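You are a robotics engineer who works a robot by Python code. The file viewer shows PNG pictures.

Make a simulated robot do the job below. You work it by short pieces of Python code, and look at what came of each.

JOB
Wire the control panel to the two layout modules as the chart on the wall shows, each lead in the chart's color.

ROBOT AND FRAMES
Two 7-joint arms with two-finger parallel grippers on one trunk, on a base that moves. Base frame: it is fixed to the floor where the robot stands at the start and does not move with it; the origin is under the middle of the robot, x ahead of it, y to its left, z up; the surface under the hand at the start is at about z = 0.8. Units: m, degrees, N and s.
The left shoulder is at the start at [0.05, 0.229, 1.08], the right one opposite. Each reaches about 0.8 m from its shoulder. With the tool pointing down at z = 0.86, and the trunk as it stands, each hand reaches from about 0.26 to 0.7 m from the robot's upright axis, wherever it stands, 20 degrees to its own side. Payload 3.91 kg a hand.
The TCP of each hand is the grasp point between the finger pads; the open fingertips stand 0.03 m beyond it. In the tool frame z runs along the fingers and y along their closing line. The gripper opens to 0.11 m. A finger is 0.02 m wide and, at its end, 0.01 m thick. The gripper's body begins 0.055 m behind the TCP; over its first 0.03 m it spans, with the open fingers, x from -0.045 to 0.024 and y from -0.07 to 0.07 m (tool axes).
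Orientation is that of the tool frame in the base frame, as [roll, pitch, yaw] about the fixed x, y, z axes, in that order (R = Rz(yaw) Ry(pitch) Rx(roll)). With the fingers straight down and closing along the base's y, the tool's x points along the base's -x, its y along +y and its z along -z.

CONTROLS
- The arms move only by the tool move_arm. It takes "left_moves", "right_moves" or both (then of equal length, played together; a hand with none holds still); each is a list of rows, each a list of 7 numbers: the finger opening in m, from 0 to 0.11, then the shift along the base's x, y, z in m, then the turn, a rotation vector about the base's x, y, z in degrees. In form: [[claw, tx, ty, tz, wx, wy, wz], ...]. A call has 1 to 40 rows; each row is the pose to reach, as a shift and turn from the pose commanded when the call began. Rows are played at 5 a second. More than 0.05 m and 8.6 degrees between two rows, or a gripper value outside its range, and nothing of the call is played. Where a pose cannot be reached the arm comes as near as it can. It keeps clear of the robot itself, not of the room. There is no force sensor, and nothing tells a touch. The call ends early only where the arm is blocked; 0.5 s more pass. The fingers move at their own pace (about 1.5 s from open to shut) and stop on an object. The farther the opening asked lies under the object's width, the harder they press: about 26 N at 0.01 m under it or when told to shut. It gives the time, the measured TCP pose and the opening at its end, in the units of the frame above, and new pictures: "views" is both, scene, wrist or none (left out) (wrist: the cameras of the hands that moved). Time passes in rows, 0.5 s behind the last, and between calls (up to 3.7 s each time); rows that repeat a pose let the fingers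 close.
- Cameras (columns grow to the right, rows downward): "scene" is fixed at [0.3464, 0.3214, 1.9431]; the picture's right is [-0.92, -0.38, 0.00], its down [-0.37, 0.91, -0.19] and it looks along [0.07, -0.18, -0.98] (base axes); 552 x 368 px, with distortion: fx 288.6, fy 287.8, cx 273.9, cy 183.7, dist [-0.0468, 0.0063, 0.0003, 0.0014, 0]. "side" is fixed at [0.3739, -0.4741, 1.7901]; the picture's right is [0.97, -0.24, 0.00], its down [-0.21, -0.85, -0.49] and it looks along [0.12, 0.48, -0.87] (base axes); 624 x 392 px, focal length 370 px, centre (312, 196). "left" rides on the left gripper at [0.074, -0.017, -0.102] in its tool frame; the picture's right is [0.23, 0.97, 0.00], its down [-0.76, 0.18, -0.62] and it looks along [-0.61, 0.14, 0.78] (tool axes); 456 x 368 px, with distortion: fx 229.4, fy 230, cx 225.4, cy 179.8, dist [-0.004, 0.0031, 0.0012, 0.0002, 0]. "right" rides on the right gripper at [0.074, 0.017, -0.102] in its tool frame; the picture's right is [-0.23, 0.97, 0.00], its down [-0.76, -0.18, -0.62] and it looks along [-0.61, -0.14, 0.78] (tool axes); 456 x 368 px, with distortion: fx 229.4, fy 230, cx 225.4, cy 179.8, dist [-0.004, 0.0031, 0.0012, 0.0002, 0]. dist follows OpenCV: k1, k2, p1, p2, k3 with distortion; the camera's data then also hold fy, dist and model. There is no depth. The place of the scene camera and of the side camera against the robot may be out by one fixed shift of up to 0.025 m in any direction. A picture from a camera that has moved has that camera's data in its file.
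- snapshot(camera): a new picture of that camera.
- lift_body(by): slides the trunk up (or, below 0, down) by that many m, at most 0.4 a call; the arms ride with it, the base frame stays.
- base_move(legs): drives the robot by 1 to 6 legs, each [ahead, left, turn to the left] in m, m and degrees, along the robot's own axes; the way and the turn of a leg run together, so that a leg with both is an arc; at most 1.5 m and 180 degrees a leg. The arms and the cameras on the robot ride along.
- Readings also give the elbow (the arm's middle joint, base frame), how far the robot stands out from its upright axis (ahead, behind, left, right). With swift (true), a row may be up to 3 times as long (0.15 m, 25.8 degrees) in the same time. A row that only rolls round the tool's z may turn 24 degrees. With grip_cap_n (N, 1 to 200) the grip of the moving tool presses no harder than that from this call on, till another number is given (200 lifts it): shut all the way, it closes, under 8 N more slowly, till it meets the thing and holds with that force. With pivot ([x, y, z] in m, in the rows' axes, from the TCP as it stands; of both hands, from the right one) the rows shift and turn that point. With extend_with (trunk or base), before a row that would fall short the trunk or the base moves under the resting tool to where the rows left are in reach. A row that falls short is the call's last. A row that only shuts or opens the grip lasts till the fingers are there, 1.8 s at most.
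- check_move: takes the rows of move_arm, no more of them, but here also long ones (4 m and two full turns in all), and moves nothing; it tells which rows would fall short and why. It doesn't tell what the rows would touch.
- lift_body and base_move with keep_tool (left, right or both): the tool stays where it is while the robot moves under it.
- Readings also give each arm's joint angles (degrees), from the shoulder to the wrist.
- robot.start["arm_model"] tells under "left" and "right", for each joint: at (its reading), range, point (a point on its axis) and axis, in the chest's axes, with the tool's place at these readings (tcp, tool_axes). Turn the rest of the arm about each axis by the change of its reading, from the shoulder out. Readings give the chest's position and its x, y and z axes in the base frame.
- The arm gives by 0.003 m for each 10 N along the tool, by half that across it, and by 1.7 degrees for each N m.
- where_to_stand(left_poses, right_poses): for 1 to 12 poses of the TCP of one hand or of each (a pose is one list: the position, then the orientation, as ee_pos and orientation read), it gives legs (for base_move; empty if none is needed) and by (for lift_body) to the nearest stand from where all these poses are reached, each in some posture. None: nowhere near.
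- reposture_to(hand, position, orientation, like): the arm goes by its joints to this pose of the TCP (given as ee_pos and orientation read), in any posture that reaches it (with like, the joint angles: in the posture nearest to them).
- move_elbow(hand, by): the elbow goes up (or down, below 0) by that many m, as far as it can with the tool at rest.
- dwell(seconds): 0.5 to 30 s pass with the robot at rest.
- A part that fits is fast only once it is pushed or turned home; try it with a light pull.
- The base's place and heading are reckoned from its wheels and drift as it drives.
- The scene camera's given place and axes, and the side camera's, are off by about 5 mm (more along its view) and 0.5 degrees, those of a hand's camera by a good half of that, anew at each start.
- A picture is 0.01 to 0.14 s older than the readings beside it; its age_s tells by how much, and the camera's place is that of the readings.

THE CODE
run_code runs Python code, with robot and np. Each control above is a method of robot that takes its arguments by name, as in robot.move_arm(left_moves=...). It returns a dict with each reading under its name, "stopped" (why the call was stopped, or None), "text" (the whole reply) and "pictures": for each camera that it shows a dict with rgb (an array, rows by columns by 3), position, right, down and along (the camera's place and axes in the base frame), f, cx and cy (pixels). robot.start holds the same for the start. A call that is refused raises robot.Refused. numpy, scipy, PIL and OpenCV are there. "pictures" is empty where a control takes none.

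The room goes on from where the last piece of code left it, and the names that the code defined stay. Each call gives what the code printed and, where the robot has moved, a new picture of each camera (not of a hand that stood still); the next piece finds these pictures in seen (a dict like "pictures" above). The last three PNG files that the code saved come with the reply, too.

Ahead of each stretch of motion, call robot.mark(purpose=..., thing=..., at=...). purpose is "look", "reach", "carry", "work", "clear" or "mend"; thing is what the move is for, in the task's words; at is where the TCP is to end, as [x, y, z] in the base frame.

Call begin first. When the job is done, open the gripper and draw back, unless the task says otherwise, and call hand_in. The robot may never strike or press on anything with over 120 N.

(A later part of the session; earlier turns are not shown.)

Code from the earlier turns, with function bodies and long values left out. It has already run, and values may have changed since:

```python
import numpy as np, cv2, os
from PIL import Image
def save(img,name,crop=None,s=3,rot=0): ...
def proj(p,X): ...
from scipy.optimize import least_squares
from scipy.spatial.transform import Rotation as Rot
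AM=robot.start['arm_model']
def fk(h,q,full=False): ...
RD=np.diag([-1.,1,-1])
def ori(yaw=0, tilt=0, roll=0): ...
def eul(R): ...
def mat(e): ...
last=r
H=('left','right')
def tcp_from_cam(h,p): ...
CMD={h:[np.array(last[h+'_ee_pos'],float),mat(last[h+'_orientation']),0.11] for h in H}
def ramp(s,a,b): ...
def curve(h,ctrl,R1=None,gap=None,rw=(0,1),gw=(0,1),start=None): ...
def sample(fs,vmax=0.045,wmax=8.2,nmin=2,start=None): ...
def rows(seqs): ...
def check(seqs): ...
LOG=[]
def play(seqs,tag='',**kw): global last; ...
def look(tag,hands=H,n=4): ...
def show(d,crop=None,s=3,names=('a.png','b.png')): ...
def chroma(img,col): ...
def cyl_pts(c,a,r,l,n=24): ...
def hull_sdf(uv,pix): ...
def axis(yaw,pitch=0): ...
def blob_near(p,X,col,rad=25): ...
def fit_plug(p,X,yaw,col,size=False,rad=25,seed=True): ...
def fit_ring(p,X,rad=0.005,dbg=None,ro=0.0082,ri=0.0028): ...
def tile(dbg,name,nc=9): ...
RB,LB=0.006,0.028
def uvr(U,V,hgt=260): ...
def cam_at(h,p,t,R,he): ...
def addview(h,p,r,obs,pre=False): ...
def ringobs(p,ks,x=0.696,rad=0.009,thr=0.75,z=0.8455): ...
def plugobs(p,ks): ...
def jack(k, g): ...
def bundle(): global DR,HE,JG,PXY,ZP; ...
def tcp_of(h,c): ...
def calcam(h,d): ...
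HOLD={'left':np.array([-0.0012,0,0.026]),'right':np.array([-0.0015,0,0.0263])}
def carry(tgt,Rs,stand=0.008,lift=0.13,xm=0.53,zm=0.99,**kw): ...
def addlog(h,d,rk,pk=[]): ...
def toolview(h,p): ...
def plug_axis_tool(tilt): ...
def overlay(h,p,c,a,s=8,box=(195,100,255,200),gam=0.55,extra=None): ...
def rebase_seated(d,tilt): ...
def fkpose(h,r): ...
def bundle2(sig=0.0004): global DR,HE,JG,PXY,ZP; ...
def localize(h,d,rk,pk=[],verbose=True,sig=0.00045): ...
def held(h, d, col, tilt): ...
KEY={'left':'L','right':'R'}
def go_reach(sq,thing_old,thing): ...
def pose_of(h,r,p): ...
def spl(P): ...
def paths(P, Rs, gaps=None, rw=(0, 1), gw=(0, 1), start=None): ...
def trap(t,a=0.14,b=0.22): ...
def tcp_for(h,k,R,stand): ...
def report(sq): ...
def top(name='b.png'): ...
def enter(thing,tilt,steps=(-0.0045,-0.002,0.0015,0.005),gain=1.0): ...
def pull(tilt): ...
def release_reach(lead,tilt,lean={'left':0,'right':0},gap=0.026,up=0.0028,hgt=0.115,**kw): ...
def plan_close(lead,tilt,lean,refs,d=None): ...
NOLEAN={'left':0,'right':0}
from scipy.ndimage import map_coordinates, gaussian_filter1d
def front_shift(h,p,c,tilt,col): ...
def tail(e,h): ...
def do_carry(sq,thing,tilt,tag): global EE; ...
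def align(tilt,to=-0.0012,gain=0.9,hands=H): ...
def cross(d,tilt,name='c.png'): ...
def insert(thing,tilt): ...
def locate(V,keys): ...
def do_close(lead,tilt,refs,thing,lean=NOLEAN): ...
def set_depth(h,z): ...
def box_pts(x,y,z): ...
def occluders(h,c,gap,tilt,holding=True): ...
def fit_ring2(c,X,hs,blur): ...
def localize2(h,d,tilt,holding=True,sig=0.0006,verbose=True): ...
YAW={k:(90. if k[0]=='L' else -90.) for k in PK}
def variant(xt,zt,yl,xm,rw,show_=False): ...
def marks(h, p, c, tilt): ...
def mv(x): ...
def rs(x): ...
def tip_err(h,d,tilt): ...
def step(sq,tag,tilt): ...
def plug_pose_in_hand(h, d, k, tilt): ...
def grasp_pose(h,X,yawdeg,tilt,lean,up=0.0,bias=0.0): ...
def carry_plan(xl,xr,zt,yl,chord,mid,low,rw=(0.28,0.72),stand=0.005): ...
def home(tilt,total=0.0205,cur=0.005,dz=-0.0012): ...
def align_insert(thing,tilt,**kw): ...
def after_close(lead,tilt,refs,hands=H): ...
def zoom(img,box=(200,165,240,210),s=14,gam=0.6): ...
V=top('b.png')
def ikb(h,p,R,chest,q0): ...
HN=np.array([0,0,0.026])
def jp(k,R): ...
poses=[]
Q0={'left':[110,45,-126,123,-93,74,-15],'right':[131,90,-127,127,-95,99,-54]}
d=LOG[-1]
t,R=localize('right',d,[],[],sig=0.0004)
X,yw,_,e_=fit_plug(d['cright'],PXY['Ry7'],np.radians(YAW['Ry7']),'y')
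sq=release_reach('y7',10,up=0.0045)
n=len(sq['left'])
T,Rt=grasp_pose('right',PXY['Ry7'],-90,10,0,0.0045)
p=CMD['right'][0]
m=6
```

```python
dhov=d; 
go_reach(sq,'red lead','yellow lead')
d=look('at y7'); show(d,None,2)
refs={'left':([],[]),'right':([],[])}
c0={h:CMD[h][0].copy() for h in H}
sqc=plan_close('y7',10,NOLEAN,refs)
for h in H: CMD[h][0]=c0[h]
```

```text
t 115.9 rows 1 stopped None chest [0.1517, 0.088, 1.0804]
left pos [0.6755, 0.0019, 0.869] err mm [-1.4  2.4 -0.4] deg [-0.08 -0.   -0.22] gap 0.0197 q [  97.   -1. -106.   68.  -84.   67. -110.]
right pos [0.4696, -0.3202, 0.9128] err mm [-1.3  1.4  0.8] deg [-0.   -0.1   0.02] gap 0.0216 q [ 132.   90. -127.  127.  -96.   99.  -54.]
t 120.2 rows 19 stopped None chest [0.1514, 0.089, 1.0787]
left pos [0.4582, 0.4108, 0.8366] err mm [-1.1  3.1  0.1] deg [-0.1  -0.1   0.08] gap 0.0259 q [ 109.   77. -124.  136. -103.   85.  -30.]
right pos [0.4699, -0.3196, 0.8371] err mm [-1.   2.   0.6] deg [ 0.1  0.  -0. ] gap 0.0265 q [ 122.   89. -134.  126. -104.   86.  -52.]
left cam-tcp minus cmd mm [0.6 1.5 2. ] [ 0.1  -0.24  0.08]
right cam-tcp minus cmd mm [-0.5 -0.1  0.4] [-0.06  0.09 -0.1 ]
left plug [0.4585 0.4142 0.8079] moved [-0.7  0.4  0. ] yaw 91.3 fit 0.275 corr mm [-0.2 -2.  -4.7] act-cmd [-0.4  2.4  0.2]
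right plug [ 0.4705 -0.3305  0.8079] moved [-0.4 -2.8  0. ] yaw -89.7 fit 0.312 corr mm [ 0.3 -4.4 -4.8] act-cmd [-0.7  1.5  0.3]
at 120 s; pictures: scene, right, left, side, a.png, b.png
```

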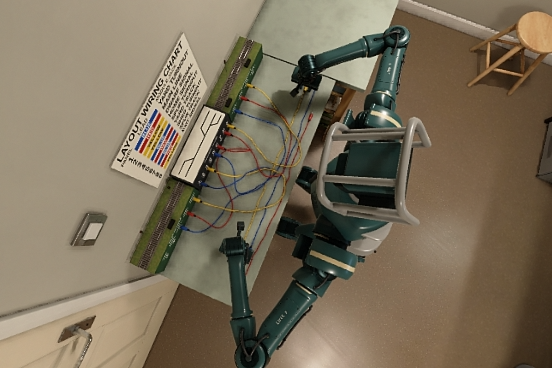

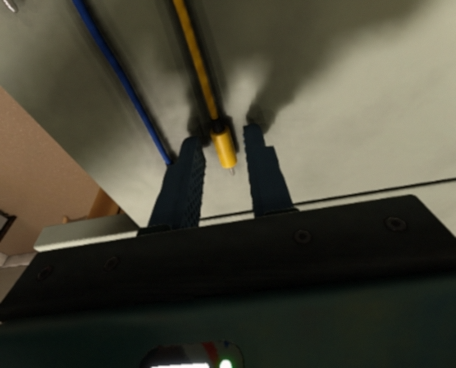

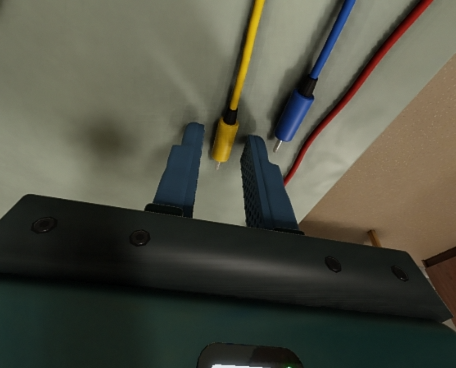

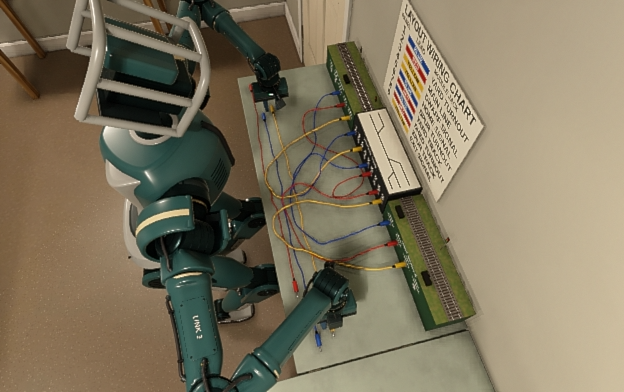

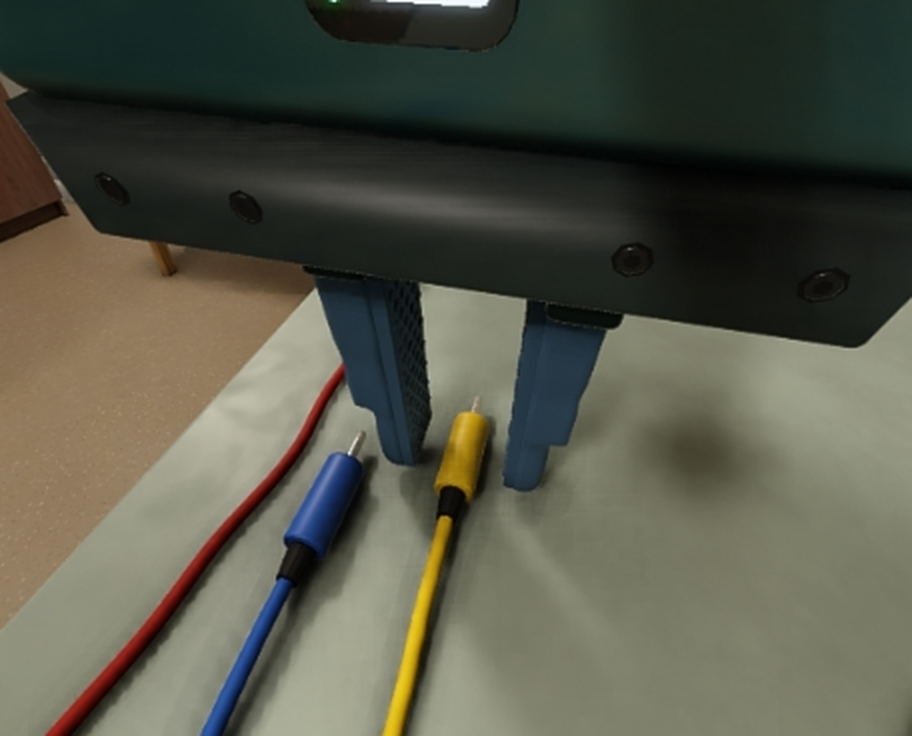

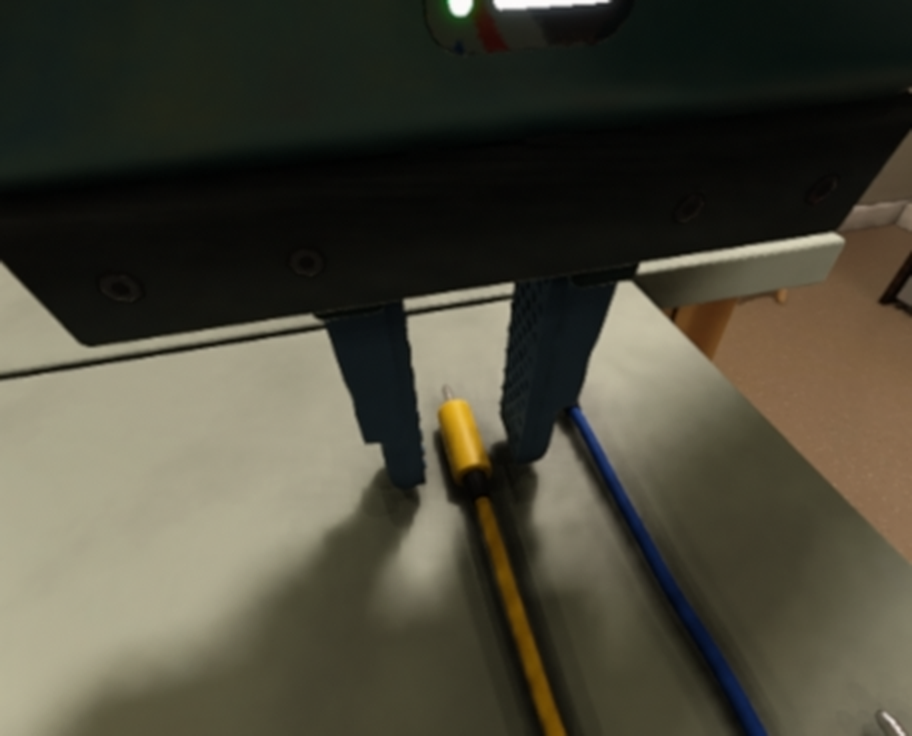

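```python
def do_close2(lead,tilt,refs,thing,lean=NOLEAN,extra=0.0005):
    sq=plan_close(lead,tilt,lean,refs)
    sq={h:[(p-[0,0,extra],R,g) for p,R,g in s] for h,s in sq.items()}
    assert all(np.linalg.norm(sq[h][0][0]-CMD[h][0])<0.010 for h in H)
    robot.mark(purpose='reach',thing=thing,at=[float(v) for v in sq['left'][-1][0]])
    play(sq); return after_close(lead,tilt,refs)
d=do_close2('y7',10,refs,'yellow lead')
for h in H: print(h,held(h,d,'y',10), 'fk z',fkpose(h,d['r'])[0])
```

```text
left plug [0.4585 0.4142 0.8079] moved [-0.7  0.4  0. ] yaw 91.3 fit 0.275 corr mm [-0.2 -2.  -4.7] act-cmd [-0.4  2.4  0.2]
right plug [ 0.4705 -0.3305  0.8079] moved [-0.4 -2.8  0. ] yaw -89.7 fit 0.312 corr mm [ 0.3 -4.4 -4.8] act-cmd [-0.7  1.5  0.3]
t 120.8 rows 2 stopped None chest [0.1514, 0.089, 1.0787]
left pos [0.4574, 0.4089, 0.8315] err mm [-1.3  0.7  0. ] deg [ 0.   -0.3   0.05] gap 0.0103 q [ 108.   76. -124.  136. -104.   84.  -30.]
right pos [0.4712, -0.3257, 0.8329] err mm [ 0.7 -1.3  1.4] deg [ 0.1  0.  -0. ] gap 0.0108 q [ 122.   89. -134.  125. -105.   85.  -53.]
left cam-tcp minus cmd mm [ 0.6 -0.1  0.9] [ 0.21 -0.33  0.07]
right cam-tcp minus cmd mm [ 0.8 -2.2  0.3] [0.11 0.08 0.01]
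left hold [0.0015 0.     0.0241] front [12.7 12.2  6.6]
right hold [0.0008 0.     0.0244] front [11.6 11.4 11.4]
left (array([0.0018, 0.    , 0.0241]), np.float64(7.645478544217352e-05), np.float64(8.5483177410138)) fk z [0.4584 0.4093 0.8317]
right (array([0.001 , 0.    , 0.0244]), np.float64(0.0004916158711586406), np.float64(14.189643265938198)) fk z [ 0.471  -0.3255  0.8318]
at 121 s; pictures: scene, right, left, side, a.png
```

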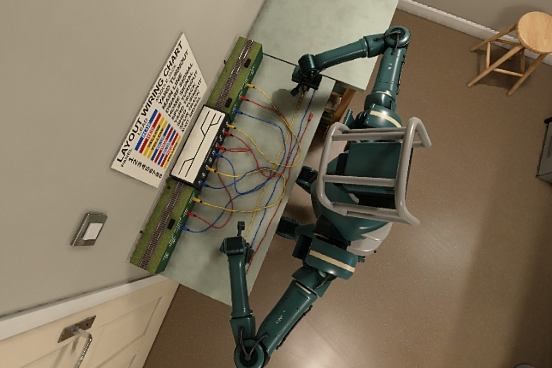

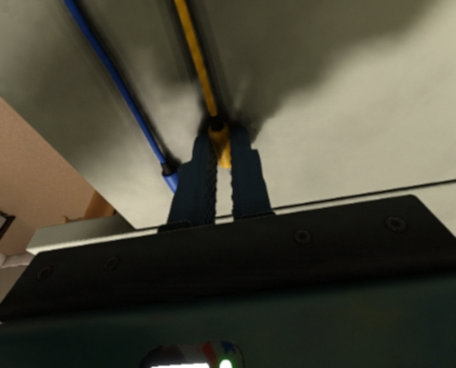

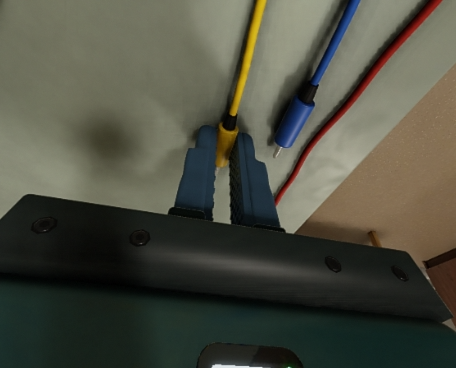

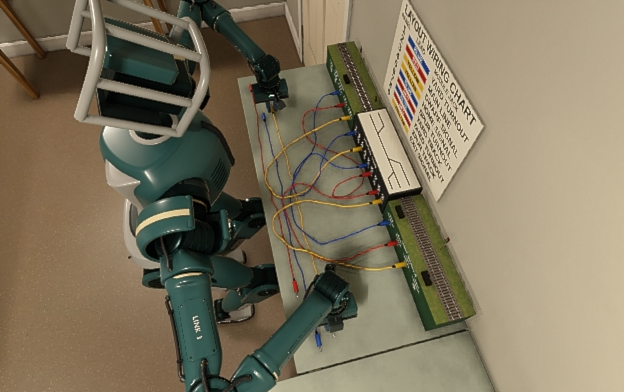

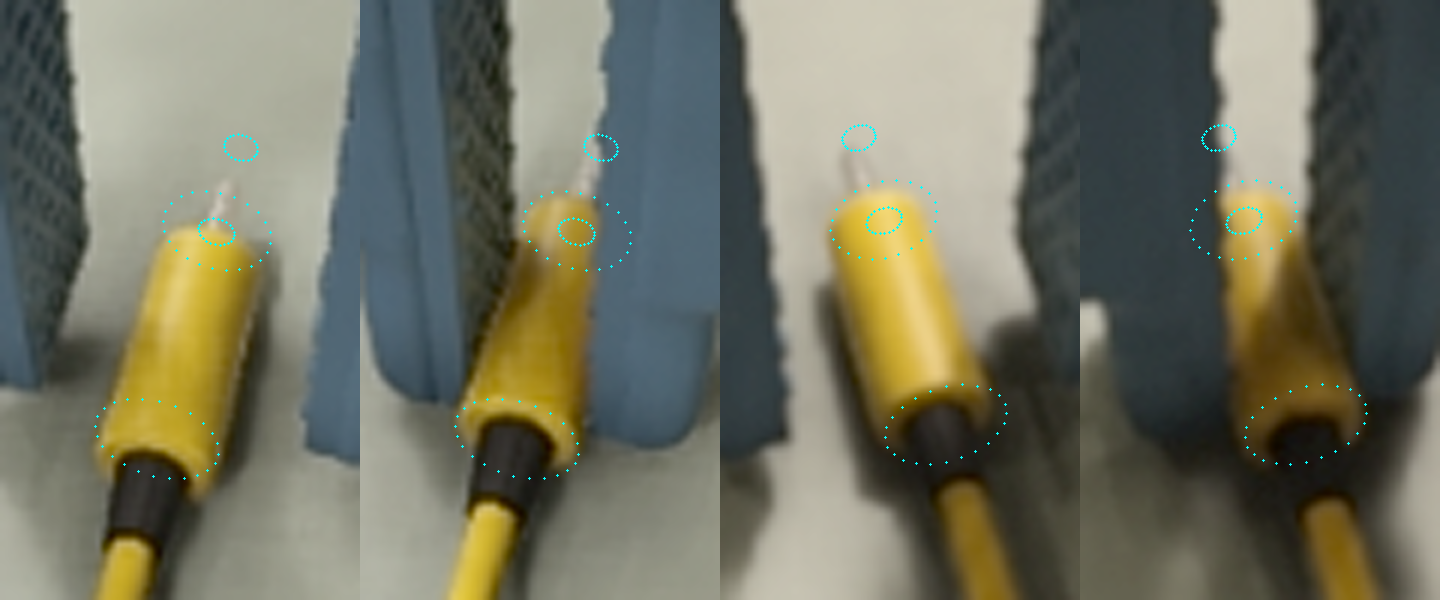

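```python
def boot_fit(h,p,tilt,z=0.026,x=0.0,dbg=False):
    # the boot's dark cone against the plug's rear face: centre of that arc, at an assumed depth z
    tv=toolview(h,p); a=plug_axis_tool(tilt); up=np.cross(a,[0,1,0]); up=up*np.sign(-up[2]); yv=np.array([0,1.,0])
    G=p['rgb'].astype(float).max(2)*0.5+p['rgb'].astype(float).mean(2)*0.5
    c=np.array([x,0,z])-a*0.014; 
    best=None
    angs=np.radians(np.arange(-75,76,7.5))
    D=np.outer(np.cos(angs),up)+np.outer(np.sin(angs),yv)
    def samp(X): uv=proj(tv,X); return map_coordinates(G,[uv[:,1],uv[:,0]],order=3)
    for s in np.arange(-0.006,0.006,0.00025):
        for dy in np.arange(-0.001,0.0011,0.00025):
            cc=c+a*s+yv*dy; sc=(samp(cc+D*0.0047)-samp(cc+D*0.0029)).mean()
            if best is None or sc>best[0]: best=(sc,cc)
    cc=best[1]; rr=np.arange(0.0024,0.0052,0.00002)
    for it in range(3):
        rad=[]
        for dvec in D:
            v=samp(cc+np.outer(rr,dvec)); lo=v[:25].min(); hi=v[-50:].max(); m=(lo+hi)/2; i=np.where((v[:-1]<m)&(v[1:]>=m))[0]; rad.append(rr[i[0]] if len(i) else np.nan)
        rad=np.array(rad); ok=np.isfinite(rad)
        A=np.c_[np.ones(len(angs)),np.cos(angs),np.sin(angs)][ok]; sol=np.linalg.lstsq(A,rad[ok],rcond=None)[0]; rms=np.std(A@sol-rad[ok])
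        # move along the axis (same look as moving along 'up') and sideways
        u0=proj(tv,cc+up*(sol[1]+sol[0]-0.0038))[0]; ss=np.arange(-0.003,0.003,0.00001); us=proj(tv,cc+np.outer(ss,a)); J=np.c_[(proj(tv,cc+a*1e-3)[0]-proj(tv,cc)[0]),(proj(tv,cc+yv*1e-3)[0]-proj(tv,cc)[0])]
        dlt=np.linalg.solve(J,proj(tv,cc+up*(sol[1]+sol[0]-0.0038)+yv*sol[2])[0]-proj(tv,cc)[0])*1e-3; cc=cc+a*dlt[0]+yv*dlt[1]
    return cc+a*0.014,sol[0],rms
for h in H:
    for i,tl in ((2,12),(3,12),(10,12),(11,12),(20,12),(21,12),(22,12),(27,12),(28,12),(29,12),(34,12),(35,12),(37,12),(45,10),(46,10),(47,10),(53,10),(54,10),(55,10),(len(LOG)-1,10)):
        if h not in LOG[i]: continue
        try:
            c,r_,rms=boot_fit(h,LOG[i][h],tl); print(h,i,LOG[i]['tag'],np.round(c*1000,2),'r',round(r_*1000,2),'rms',round(rms*1000,3),'gap',LOG[i]['r'][h+'_finger_gap'],'tilt',round(eul(LOG[i]['cmd'][h][1]@RD)[1],1))
        except Exception as ex: print(h,i,'fail',ex)
```

```text
left 2 grip r1 [ 2.54 -0.3  25.46] r 3.89 rms 0.108 gap 0.011 tilt 0.0
left 3 pre-ins r1 [ 2.68 -0.54 25.43] r 3.99 rms 0.11 gap 0.011 tilt 0.0
left 10 grip b2 [ 2.17 -0.35 25.54] r 3.94 rms 0.13 gap 0.0109 tilt 0.0
left 11 pre-ins b2 [ 2.09 -0.56 25.56] r 3.78 rms 0.115 gap 0.0109 tilt 0.0
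left 20 grip y4 [ 0.7   0.08 25.85] r 3.63 rms 0.048 gap 0.0107 tilt -12.0
left 21 pre-ins y4 [ 0.74 -0.05 25.84] r 3.62 rms 0.065 gap 0.0107 tilt -11.6
left 22 align [ 0.73 -0.05 25.84] r 3.62 rms 0.066 gap 0.0107 tilt -11.6
left 27 grip b3 [-1.19  0.34 26.25] r 3.59 rms 0.095 gap 0.0109 tilt -12.0
left 28 pre-ins b3 [-1.09  0.01 26.23] r 3.72 rms 0.059 gap 0.0109 tilt -12.0
left 29 align [-1.08  0.   26.23] r 3.73 rms 0.058 gap 0.0109 tilt -12.0
left 34 grip y6 [ 0.55  0.02 25.88] r 3.71 rms 0.054 gap 0.0104 tilt -12.0
left 35 pre-ins y6 [ 0.63 -0.17 25.87] r 3.62 rms 0.062 gap 0.0104 tilt -11.9
left 37 align [ 0.63 -0.18 25.87] r 3.6 rms 0.061 gap 0.0104 tilt -11.9
left 45 grip r5 [-0.63  0.18 26.11] r 3.65 rms 0.095 gap 0.0107 tilt -10.0
left 46 pre-ins r5 [ 3.36 -0.22 25.41] r 2.78 rms 0.204 gap 0.0001 tilt -9.9
left 47 align [ 3.54 -0.42 25.38] r 2.66 rms 0.158 gap 0.0001 tilt -9.9
left 53 grip r5 [ 0.27  0.1  25.95] r 3.55 rms 0.081 gap 0.0108 tilt -10.0
left 54 pre-ins r5 j8 [ 0.38 -0.28 25.93] r 3.57 rms 0.064 gap 0.0107 tilt -9.9
left 55 align [ 0.38 -0.29 25.93] r 3.59 rms 0.067 gap 0.0107 tilt -9.9
left 64 grip y7 [ 0.46  0.24 25.92] r 3.54 rms 0.058 gap 0.0103 tilt -10.0
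right 2 grip r1 [ 2.19  0.61 25.53] r 3.5 rms 0.104 gap 0.0107 tilt 0.0
right 3 pre-ins r1 [ 2.42  1.04 25.49] r 3.79 rms 0.072 gap 0.0107 tilt 0.0
right 10 grip b2 [ 1.04  0.74 25.78] r 3.53 rms 0.101 gap 0.0108 tilt 0.0
right 11 pre-ins b2 [ 1.46  1.08 25.69] r 4.0 rms 0.177 gap 0.0108 tilt 0.0
right 20 grip y4 [ 0.55  0.46 25.88] r 3.56 rms 0.043 gap 0.0107 tilt -12.0
right 21 pre-ins y4 [ 0.87  0.6  25.81] r 3.57 rms 0.034 gap 0.0109 tilt -11.6
right 22 align [ 0.86  0.58 25.82] r 3.55 rms 0.036 gap 0.0109 tilt -11.6
right 27 grip b3 [ 0.84  0.03 25.82] r 3.65 rms 0.075 gap 0.0108 tilt -12.0
right 28 pre-ins b3 [ 0.93  0.49 25.8 ] r 3.56 rms 0.05 gap 0.0108 tilt -11.8
right 29 align [ 0.94  0.49 25.8 ] r 3.55 rms 0.046 gap 0.0108 tilt -11.8
right 34 grip y6 [ 1.76  0.55 25.63] r 3.65 rms 0.047 gap 0.0105 tilt -12.0
right 35 pre-ins y6 [ 1.91  0.75 25.59] r 3.51 rms 0.022 gap 0.0105 tilt -12.0
right 37 align [ 1.9   0.75 25.6 ] r 3.48 rms 0.016 gap 0.0105 tilt -12.0
right 45 grip r5 [-0.43  0.31 26.08] r 3.61 rms 0.07 gap 0.0107 tilt -10.0
right 46 pre-ins r5 [-0.45  0.43 26.08] r 3.42 rms 0.034 gap 0.0107 tilt -9.8
right 47 align [-0.47  0.44 26.08] r 3.39 rms 0.035 gap 0.0107 tilt -9.8
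right 53 grip r5 [-2.3   0.47 26.41] r 3.66 rms 0.322 gap 0.0216 tilt -10.0
right 55 align [-2.86  0.94 26.5 ] r 3.99 rms 0.455 gap 0.0216 tilt -10.0
right 64 grip y7 [ 1.06  0.3  25.81] r 3.57 rms 0.071 gap 0.0108 tilt -10.0
at 121 s; pictures: none, as the robot has not moved
```

```python
set_depth('left',0.0252); set_depth('right',0.0255); print(HOLD)
TG={'left':'W2','right':'j4'}; RS={'left':ori(0,10,0),'right':ori(0,10,8)}
ql,qr=CMD['left'][0],CMD['right'][0]
P={'left':[ql+[-0.001,-0.005,0.035],[0.453,0.392,0.93],[0.45,0.385,0.99]],'right':[qr+[-0.002,0.008,0.035],[0.463,-0.295,0.93],[0.455,-0.28,0.99]]}
sq=sample(paths(P,{h:CMD[h][1] for h in H}),vmax=0.04); report(sq)
if 'every row' in check(sq):
    robot.mark(purpose='carry',thing='yellow lead',at=[0.45,0.385,1.16])
    play(sq); dg=LOG[-1]; d=look('lift y7')
    Image.fromarray(np.hstack([overlay(h,dd[h],HOLD[h],plug_axis_tool(10),gam=0.5,s=6) for h in H for dd in (dg,d)])).save('a.png')
    for h in H: print(h,boot_fit(h,d[h],10))
```

```text
{'left': array([0.0008, 0.    , 0.0252]), 'right': array([ 0.0002, -0.    ,  0.0255])}
[0.458 0.406 0.851] [ 0.47  -0.321  0.851] sep 0.727 yaw 90.0
[0.456 0.401 0.883] [ 0.467 -0.311  0.883] sep 0.712 yaw 90.0
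[0.454 0.396 0.915] [ 0.464 -0.301  0.915] sep 0.697 yaw 90.0
[0.452 0.391 0.947] [ 0.46  -0.292  0.947] sep 0.683 yaw 90.0
[0.451 0.386 0.978] [ 0.457 -0.283  0.978] sep 0.67 yaw 90.0
[0.45  0.385 0.99 ] [ 0.455 -0.28   0.99 ] sep 0.665 yaw 90.0
every row is in reach
t 122.5 rows 6 stopped None chest [0.1507, 0.0877, 1.0795]
left pos [0.4499, 0.3832, 0.9879] err mm [-0.1 -1.8 -2.1] deg [-0.   -0.2  -0.03] gap 0.0 q [ 127.   73. -108.  136.  -74.  104.  -28.]
right pos [0.4531, -0.2819, 0.9889] err mm [-1.9 -1.9 -1.1] deg [ 0.1  -0.1   0.02] gap 0.0108 q [ 134.   85. -114.  130.  -81.  110.  -46.]
left cam-tcp minus cmd mm [ 1.5 -1.9 -0.5] [-0.   -0.23  0.08]
right cam-tcp minus cmd mm [ 0.1 -4.4  1. ] [-0.02  0.04 -0.08]
left (array([-0.0004,  0.0076,  0.0261]), np.float64(0.05635996589914181), np.float64(1.0817901513164646e-18))
right (array([0.0041, 0.0004, 0.0253]), np.float64(0.00267864682439845), np.float64(0.00020008690460785974))
at 123 s; pictures: scene, right, left, side, a.png
```

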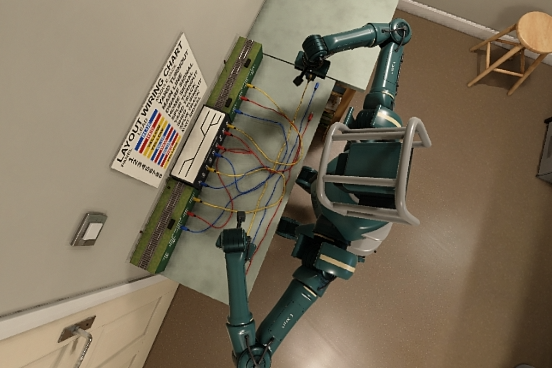

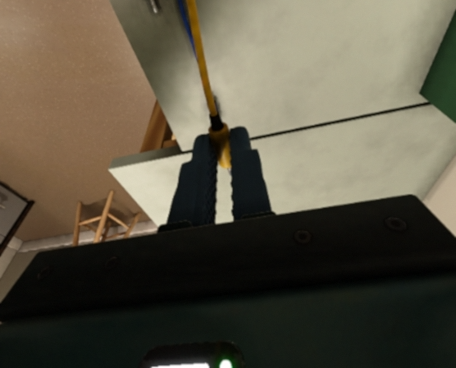

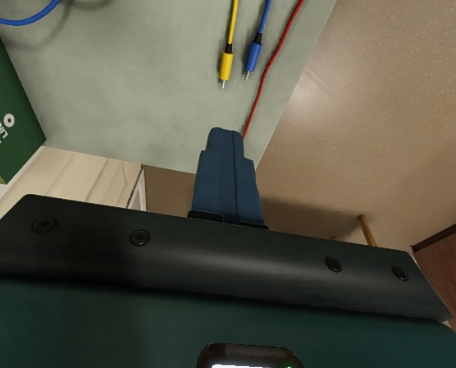

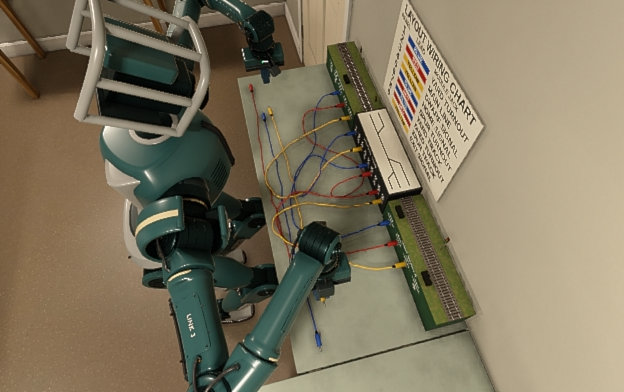

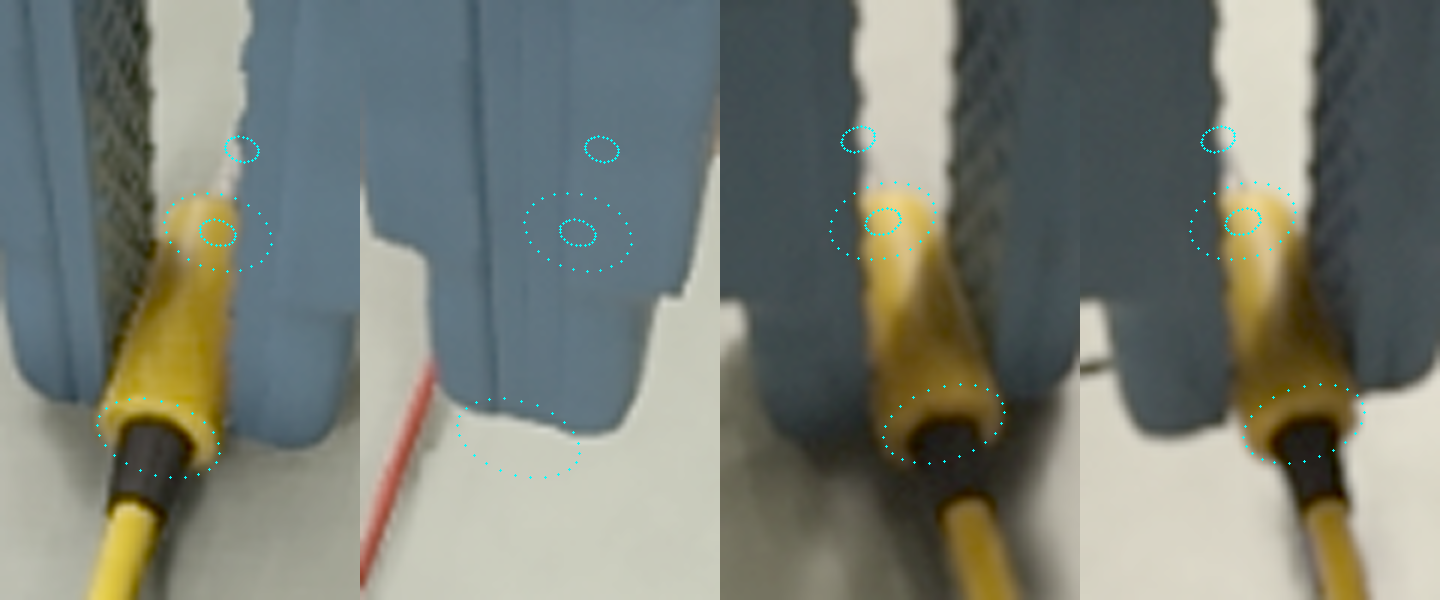

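```python
G=[2,10,19,20,27,34,45,53,64]
for i in G:
    d=LOG[i]; r=d['r']
    for h in H:
        if h in d:
            tc,_=tcp_from_cam(h,d[h]); print(i,d['tag'],h[0],'t',r['time_s'],'cmd z',round(d['cmd'][h][0][2],4),'enc',r[h+'_ee_pos'],'fk z',round(fkpose(h,r)[0][2],4),'cam z',round(tc[2],4),'gap',r[h+'_finger_gap'],'dR',np.round(Rot.from_matrix(mat(r[h+'_orientation'])@d['cmd'][h][1].T).as_rotvec(degrees=True),1),'age',d[h].get('age_s'))
ims=[zoom(LOG[i]['left']['rgb'],box=(185,105,260,185),s=5,gam=0.7) for i in (20,27,34,45,53,64,21,54)]
Image.fromarray(np.vstack([np.hstack(ims[:4]),np.hstack(ims[4:])])).save('a.png'); V=top('b.png')
print(last['text'])
```

```text
2 grip r1 l t 7.4 cmd z 0.8326 enc [0.6682, 0.5399, 0.8315] fk z 0.834 cam z 0.8343 gap 0.011 dR [-0.1 -0.3  0. ] age 0.054
2 grip r1 r t 7.4 cmd z 0.8326 enc [0.6681, -0.2016, 0.8336] fk z 0.834 cam z 0.833 gap 0.0107 dR [-0.  -0.1 -0. ] age 0.053
10 grip b2 l t 22.1 cmd z 0.8334 enc [0.6355, 0.3952, 0.832] fk z 0.8317 cam z 0.8338 gap 0.0109 dR [-0.2 -0.3 -0.1] age 0.046
10 grip b2 r t 22.1 cmd z 0.8334 enc [0.6426, -0.3425, 0.834] fk z 0.8321 cam z 0.8339 gap 0.0108 dR [0.1 0.1 0. ] age 0.045
19 grip y4 l t 37.7 cmd z 0.8333 enc [0.5783, 0.4104, 0.8334] fk z 0.8323 cam z 0.8347 gap 0.0107 dR [-0.1 -0.2 -0.1] age 0.039
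19 grip y4 r t 37.7 cmd z 0.8333 enc [0.5806, -0.3226, 0.8329] fk z 0.8329 cam z 0.8337 gap 0.0106 dR [-0.1  0.2  0.2] age 0.039
20 grip y4 l t 39.2 cmd z 0.8331 enc [0.5783, 0.4105, 0.8334] fk z 0.8324 cam z 0.8347 gap 0.0107 dR [-0.  -0.2 -0.1] age 0.042
20 grip y4 r t 39.2 cmd z 0.8333 enc [0.5805, -0.3212, 0.8332] fk z 0.832 cam z 0.8333 gap 0.0107 dR [-0.1  0.  -0.1] age 0.041
27 grip b3 l t 53.3 cmd z 0.8333 enc [0.6128, 0.4882, 0.8317] fk z 0.8309 cam z 0.8331 gap 0.0109 dR [-0.1 -0.1 -0. ] age 0.032
27 grip b3 r t 53.3 cmd z 0.8333 enc [0.6135, -0.2404, 0.8329] fk z 0.8315 cam z 0.8333 gap 0.0108 dR [ 0.1  0.4 -0.2] age 0.032
34 grip y6 l t 68.9 cmd z 0.8333 enc [0.4802, 0.5098, 0.8338] fk z 0.8341 cam z 0.8359 gap 0.0104 dR [ 0.2 -0.3  0. ] age 0.026
34 grip y6 r t 68.9 cmd z 0.8333 enc [0.5428, -0.2088, 0.834] fk z 0.8342 cam z 0.8351 gap 0.0105 dR [ 0.   0.1 -0. ] age 0.026
45 grip r5 l t 89.7 cmd z 0.832 enc [0.521, 0.4194, 0.8329] fk z 0.8321 cam z 0.8335 gap 0.0107 dR [-0.1  0.  -0.2] age 0.028
45 grip r5 r t 89.7 cmd z 0.832 enc [0.5232, -0.3091, 0.8316] fk z 0.8308 cam z 0.8316 gap 0.0107 dR [-0.  -0.   0.1] age 0.028
53 grip r5 l t 105.3 cmd z 0.8323 enc [0.5205, 0.3053, 0.833] fk z 0.8339 cam z 0.8362 gap 0.0108 dR [-0.1 -0.5 -0.3] age 0.055
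53 grip r5 r t 105.3 cmd z 0.912 enc [0.4706, -0.3204, 0.9128] fk z 0.912 cam z 0.9136 gap 0.0216 dR [-0.  -0.1  0. ] age 0.055
64 grip y7 l t 120.8 cmd z 0.8315 enc [0.4574, 0.4089, 0.8315] fk z 0.8317 cam z 0.8324 gap 0.0103 dR [ 0.  -0.3  0. ] age 0.048
64 grip y7 r t 120.8 cmd z 0.8315 enc [0.4712, -0.3257, 0.8329] fk z 0.8318 cam z 0.8318 gap 0.0108 dR [ 0.1  0.  -0. ] age 0.048
time_s: 122.5
left_ee_pos: [0.4499, 0.3832, 0.9879]
left_orientation: [-179.8, 10.0, -90.0]
left_finger_gap: 0.0
left_joint angles: [127.3, 72.7, -107.6, 135.7, -74.4, 103.8, -28.2]
left_elbow: [0.2983, 0.6066, 1.1441]
right_ee_pos: [0.4531, -0.2819, 0.9889]
right_orientation: [179.9, 9.9, 90.0]
right_finger_gap: 0.0108
right_joint angles: [134.2, 84.6, -114.2, 130.4, -81.1, 109.6, -45.5]
right_elbow: [0.2383, -0.4468, 1.1079]
left joints allow a turn about the tool's z of: [140.0, -200.0]
right joints allow a turn about the tool's z of: [210.0, -120.0]
trunk travel left (down, up): [-0.299, 0.204]
robot x, y, heading: [0.1486, 0.09, -0.5]
stands out: [0.36, 0.295, 0.582, 0.6]
chest position: [0.1507, 0.0877, 1.0795]
chest axes: [[1.0, -0.0054, 0.0], [0.0054, 1.0, 0.0], [0.0, 0.0, 1.0]]
at 123 s; pictures: a.png, b.png
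```

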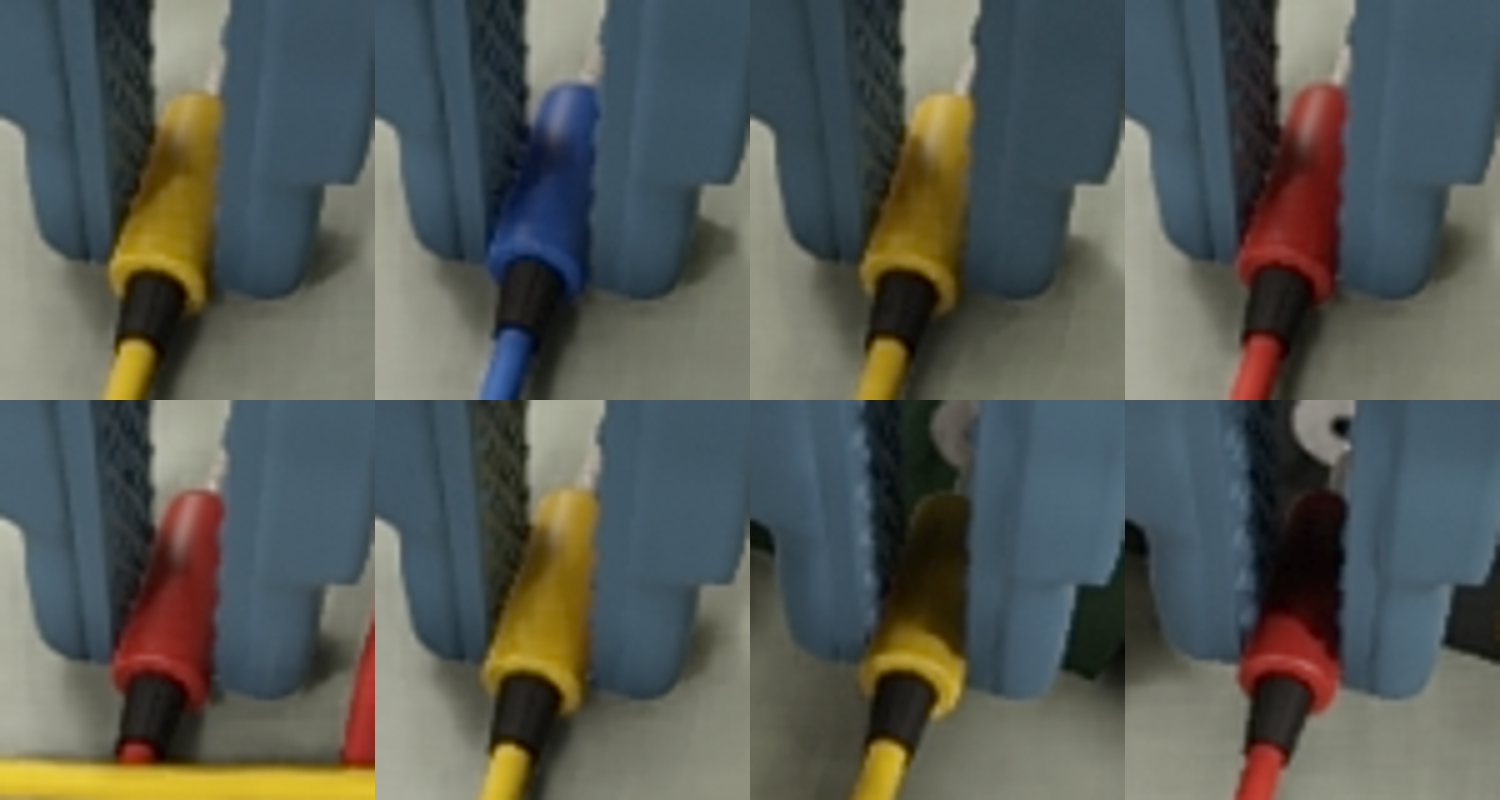

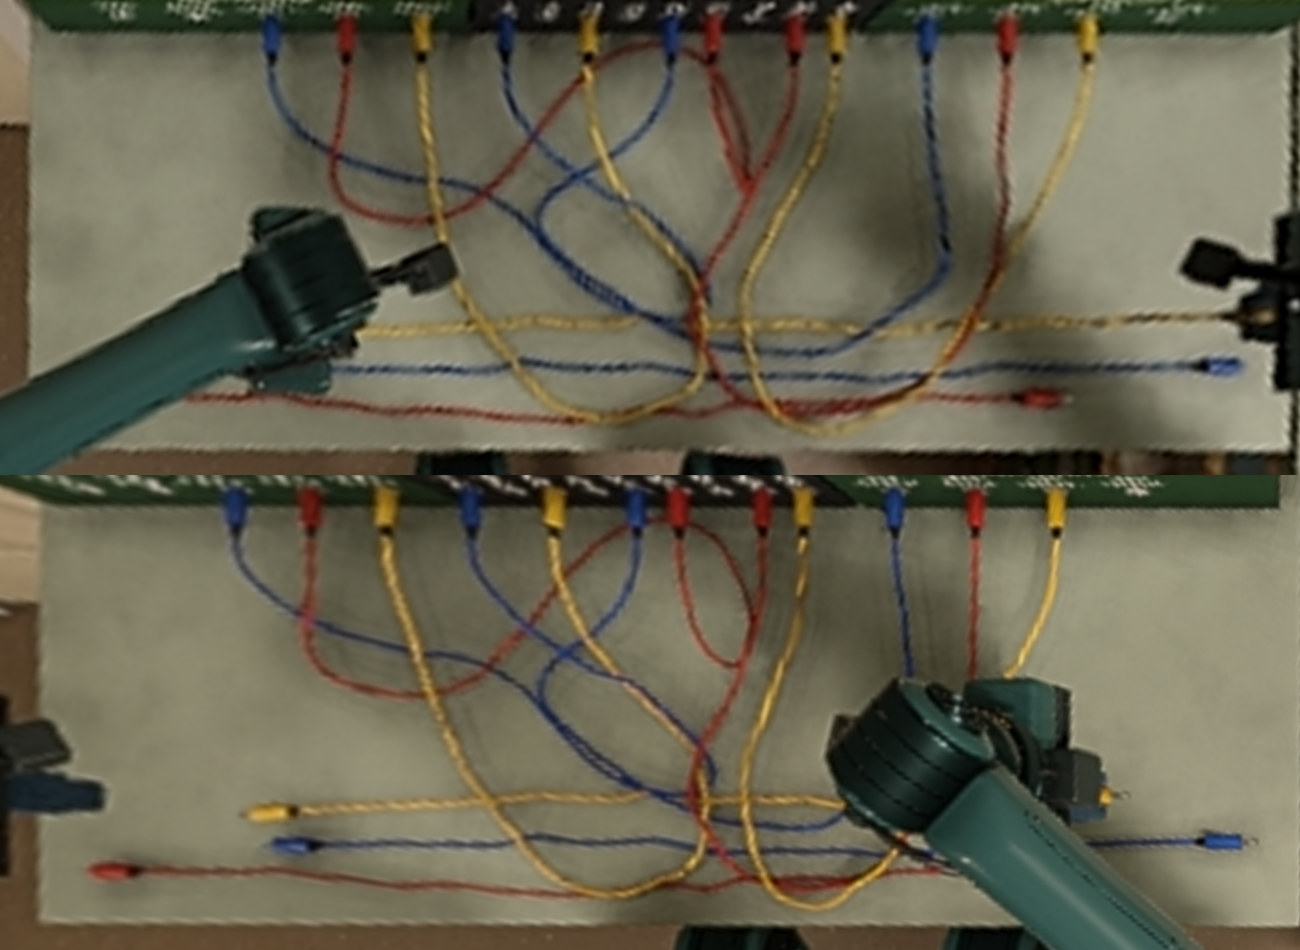

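```python
d=LOG[-1]
for i in (1,9,18,26,33,44,52,63): print(LOG[i]['tag'],round(LOG[i+1]['r']['time_s']-LOG[i]['r']['time_s'],2),end='; ')
print(RB,LB)
t,R=localize('left',d,[],[],sig=0.0004); print(t-CMD['left'][0])
for k,X0 in (('Ly7',np.array([0.451,0.403,ZP])),('Lb8',PXY['Lb8'])):
    X,yw,_,e_=fit_plug(d['cleft'],X0,np.radians(90),k[1]); print(k,X,np.degrees(yw),e_,'moved',X-PXY[k])
dd=LOG[63]
X,yw,_,e_=fit_plug(dd['cleft'],PXY['Lb8'],np.radians(90),'b'); print('b8 from low view',X,np.degrees(yw),e_)
Image.fromarray(zoom(d['left']['rgb'],box=(170,0,310,140),s=6,gam=0.8)).save('a.png')
```

```text
at r1 0.7; at b2 1.1; at y4 1.2; at b3 0.7; at y6 0.7; at r5 0.7; at r5b 0.6; at y7 0.6; 0.006 0.028
[ 0.0002 -0.0018 -0.0017]
Ly7 [0.4508 0.4028 0.8079] 93.8305346944057 0.12803864465825374 moved [-0.0085 -0.011   0.    ]
Lb8 [0.4245 0.3862 0.8079] 90.58424954096928 0.11853590938028702 moved [-0.0005 -0.0012  0.    ]
b8 from low view [0.4248 0.3878 0.8079] 90.95944902457673 0.26681983971416834
at 123 s; pictures: a.png
```

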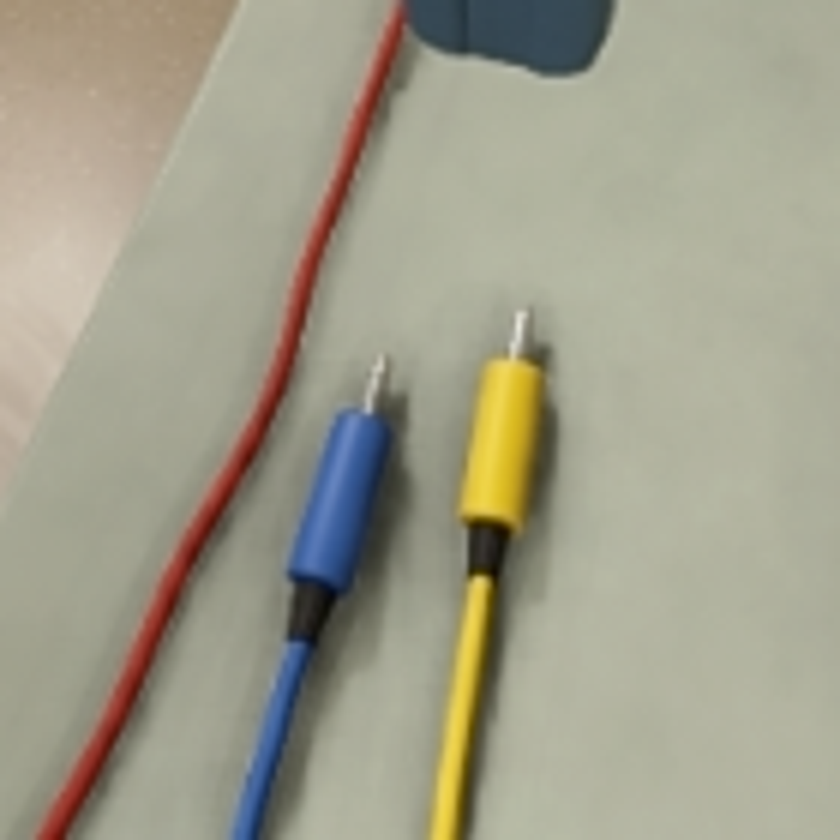

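```python
PXY['Ly7']=np.array([0.4508,0.4035,ZP]); YAW['Ly7']=93.5
CMD['left'][0]=t
T,Rt=grasp_pose('left',PXY['Ly7'],93.5,10,0,up=0.015,bias=0.003)
sq=sample(paths({'left':[0.5*(t+T)+[0,0.006,0],T+[0,0,0.02],T]},{'left':Rt},0.022,rw=(0,0.7),gw=(0,0.5)))
for a in sq['left']: print(np.round(a[0],3),round(a[2],3))
if 'every row' in check(sq):
    robot.mark(purpose='mend',thing='yellow lead',at=[float(v) for v in T])
    play(sq); d=look('over y7',hands=('left',))
    t,R=localize('left',d,[],[],sig=0.0004); print(t-CMD['left'][0])
    for k in ('Ly7','Lb8'):
        X,yw,_,e_=fit_plug(d['cleft'],PXY[k],np.radians(YAW[k]),k[1]); print(k,X,np.degrees(yw),e_,'moved',X-PXY[k])
    Image.fromarray(zoom(d['left']['rgb'],box=(170,60,310,200),s=6,gam=0.8)).save('a.png')
```

```text
[0.451 0.388 0.958] 0.007
[0.452 0.394 0.915] 0.017
[0.454 0.397 0.871] 0.022
[0.454 0.397 0.847] 0.022
every row is in reach
t 123.9 rows 4 stopped None chest [0.1513, 0.0888, 1.0762]
left pos [0.4535, 0.4, 0.8454] err mm [-0.7  2.5 -1.6] deg [-0.28 -0.41 -0.07] gap 0.022 q [ 111.   76. -124.  137. -101.   86.  -25.]
left cam-tcp minus cmd mm [-0.7  1.3 -0.1] [-0.01 -0.33  0.01]
[-0.0013  0.0021 -0.0017]
Ly7 [0.4511 0.4035 0.8079] 94.55397861026732 0.27196814583412676 moved [ 0.0003 -0.      0.    ]
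Lb8 [0.4252 0.3884 0.8079] 89.29584919272082 0.27941082756988933 moved [0.0002 0.001  0.    ]
at 124 s; pictures: scene, left, side, a.png
```

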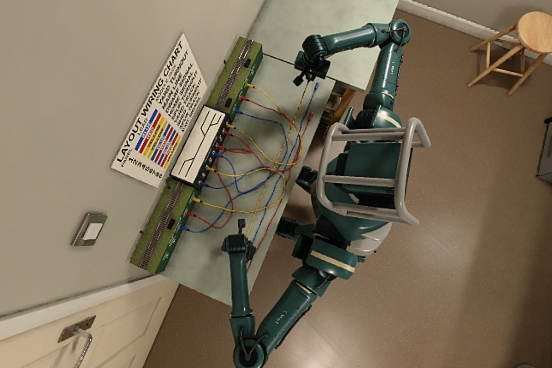

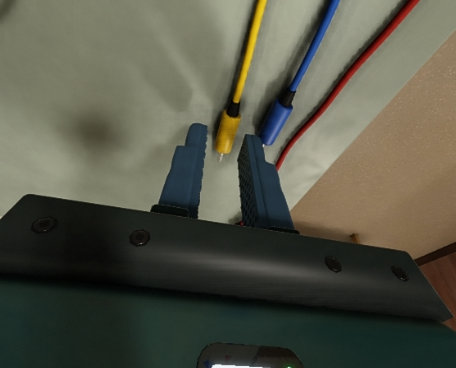

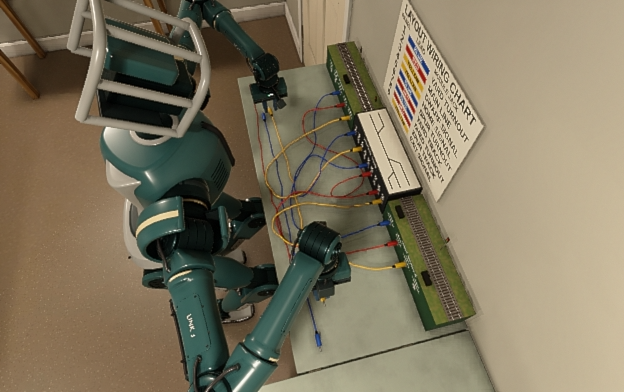

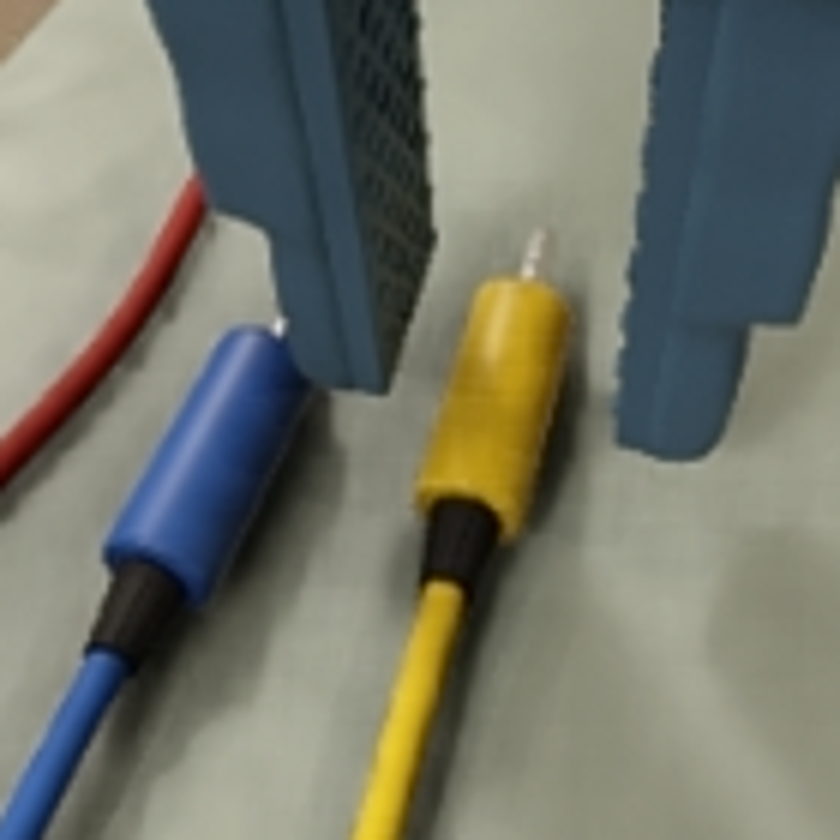

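```python
X=np.array([0.4511,0.4035,ZP]); CMD['left'][0]=t
T,Rt=grasp_pose('left',X,94,10,0,up=0.0005)
sq={'left':[(T+[0.0028,0,0.005],Rt,0.022),(T+[0.0012,0,0],Rt,0.018),(T,Rt,0.0),(T,Rt,0.0)]}
robot.mark(purpose='mend',thing='yellow lead',at=[float(v) for v in T])
play(sq); d=after_close('y7',10,refs,hands=('left',))
tc,_=tcp_from_cam('left',d['left']); print('enc',d['r']['left_ee_pos'],'fk',fkpose('left',d['r'])[0],'cam',tc, boot_fit('left',d['left'],10))
```

```text
t 124.7 rows 4 stopped None chest [0.1513, 0.0887, 1.0763]
left pos [0.4524, 0.3959, 0.8347] err mm [ 0.9 -1.6  2.2] deg [ 0.03 -0.49 -0.09] gap 0.0106 q [ 109.   74. -124.  137. -102.   85.  -23.]
left cam-tcp minus cmd mm [ 3.2 -1.6  4.6] [ 0.   -0.51 -0.02]
right cam-tcp minus cmd mm [ 0.1 -4.3  0.9] [-0.03  0.04 -0.05]
left hold [0.0002 0.     0.0277] front [13.2 12.1 12.2]
enc [0.4524, 0.3959, 0.8347] fk [0.4529 0.3966 0.8344] cam [0.4547 0.3959 0.8371] (array([ 0.0011, -0.0001,  0.0258]), np.float64(0.0036056750733350087), np.float64(9.712167772719103e-05))
at 125 s; pictures: scene, left, side, a.png
```

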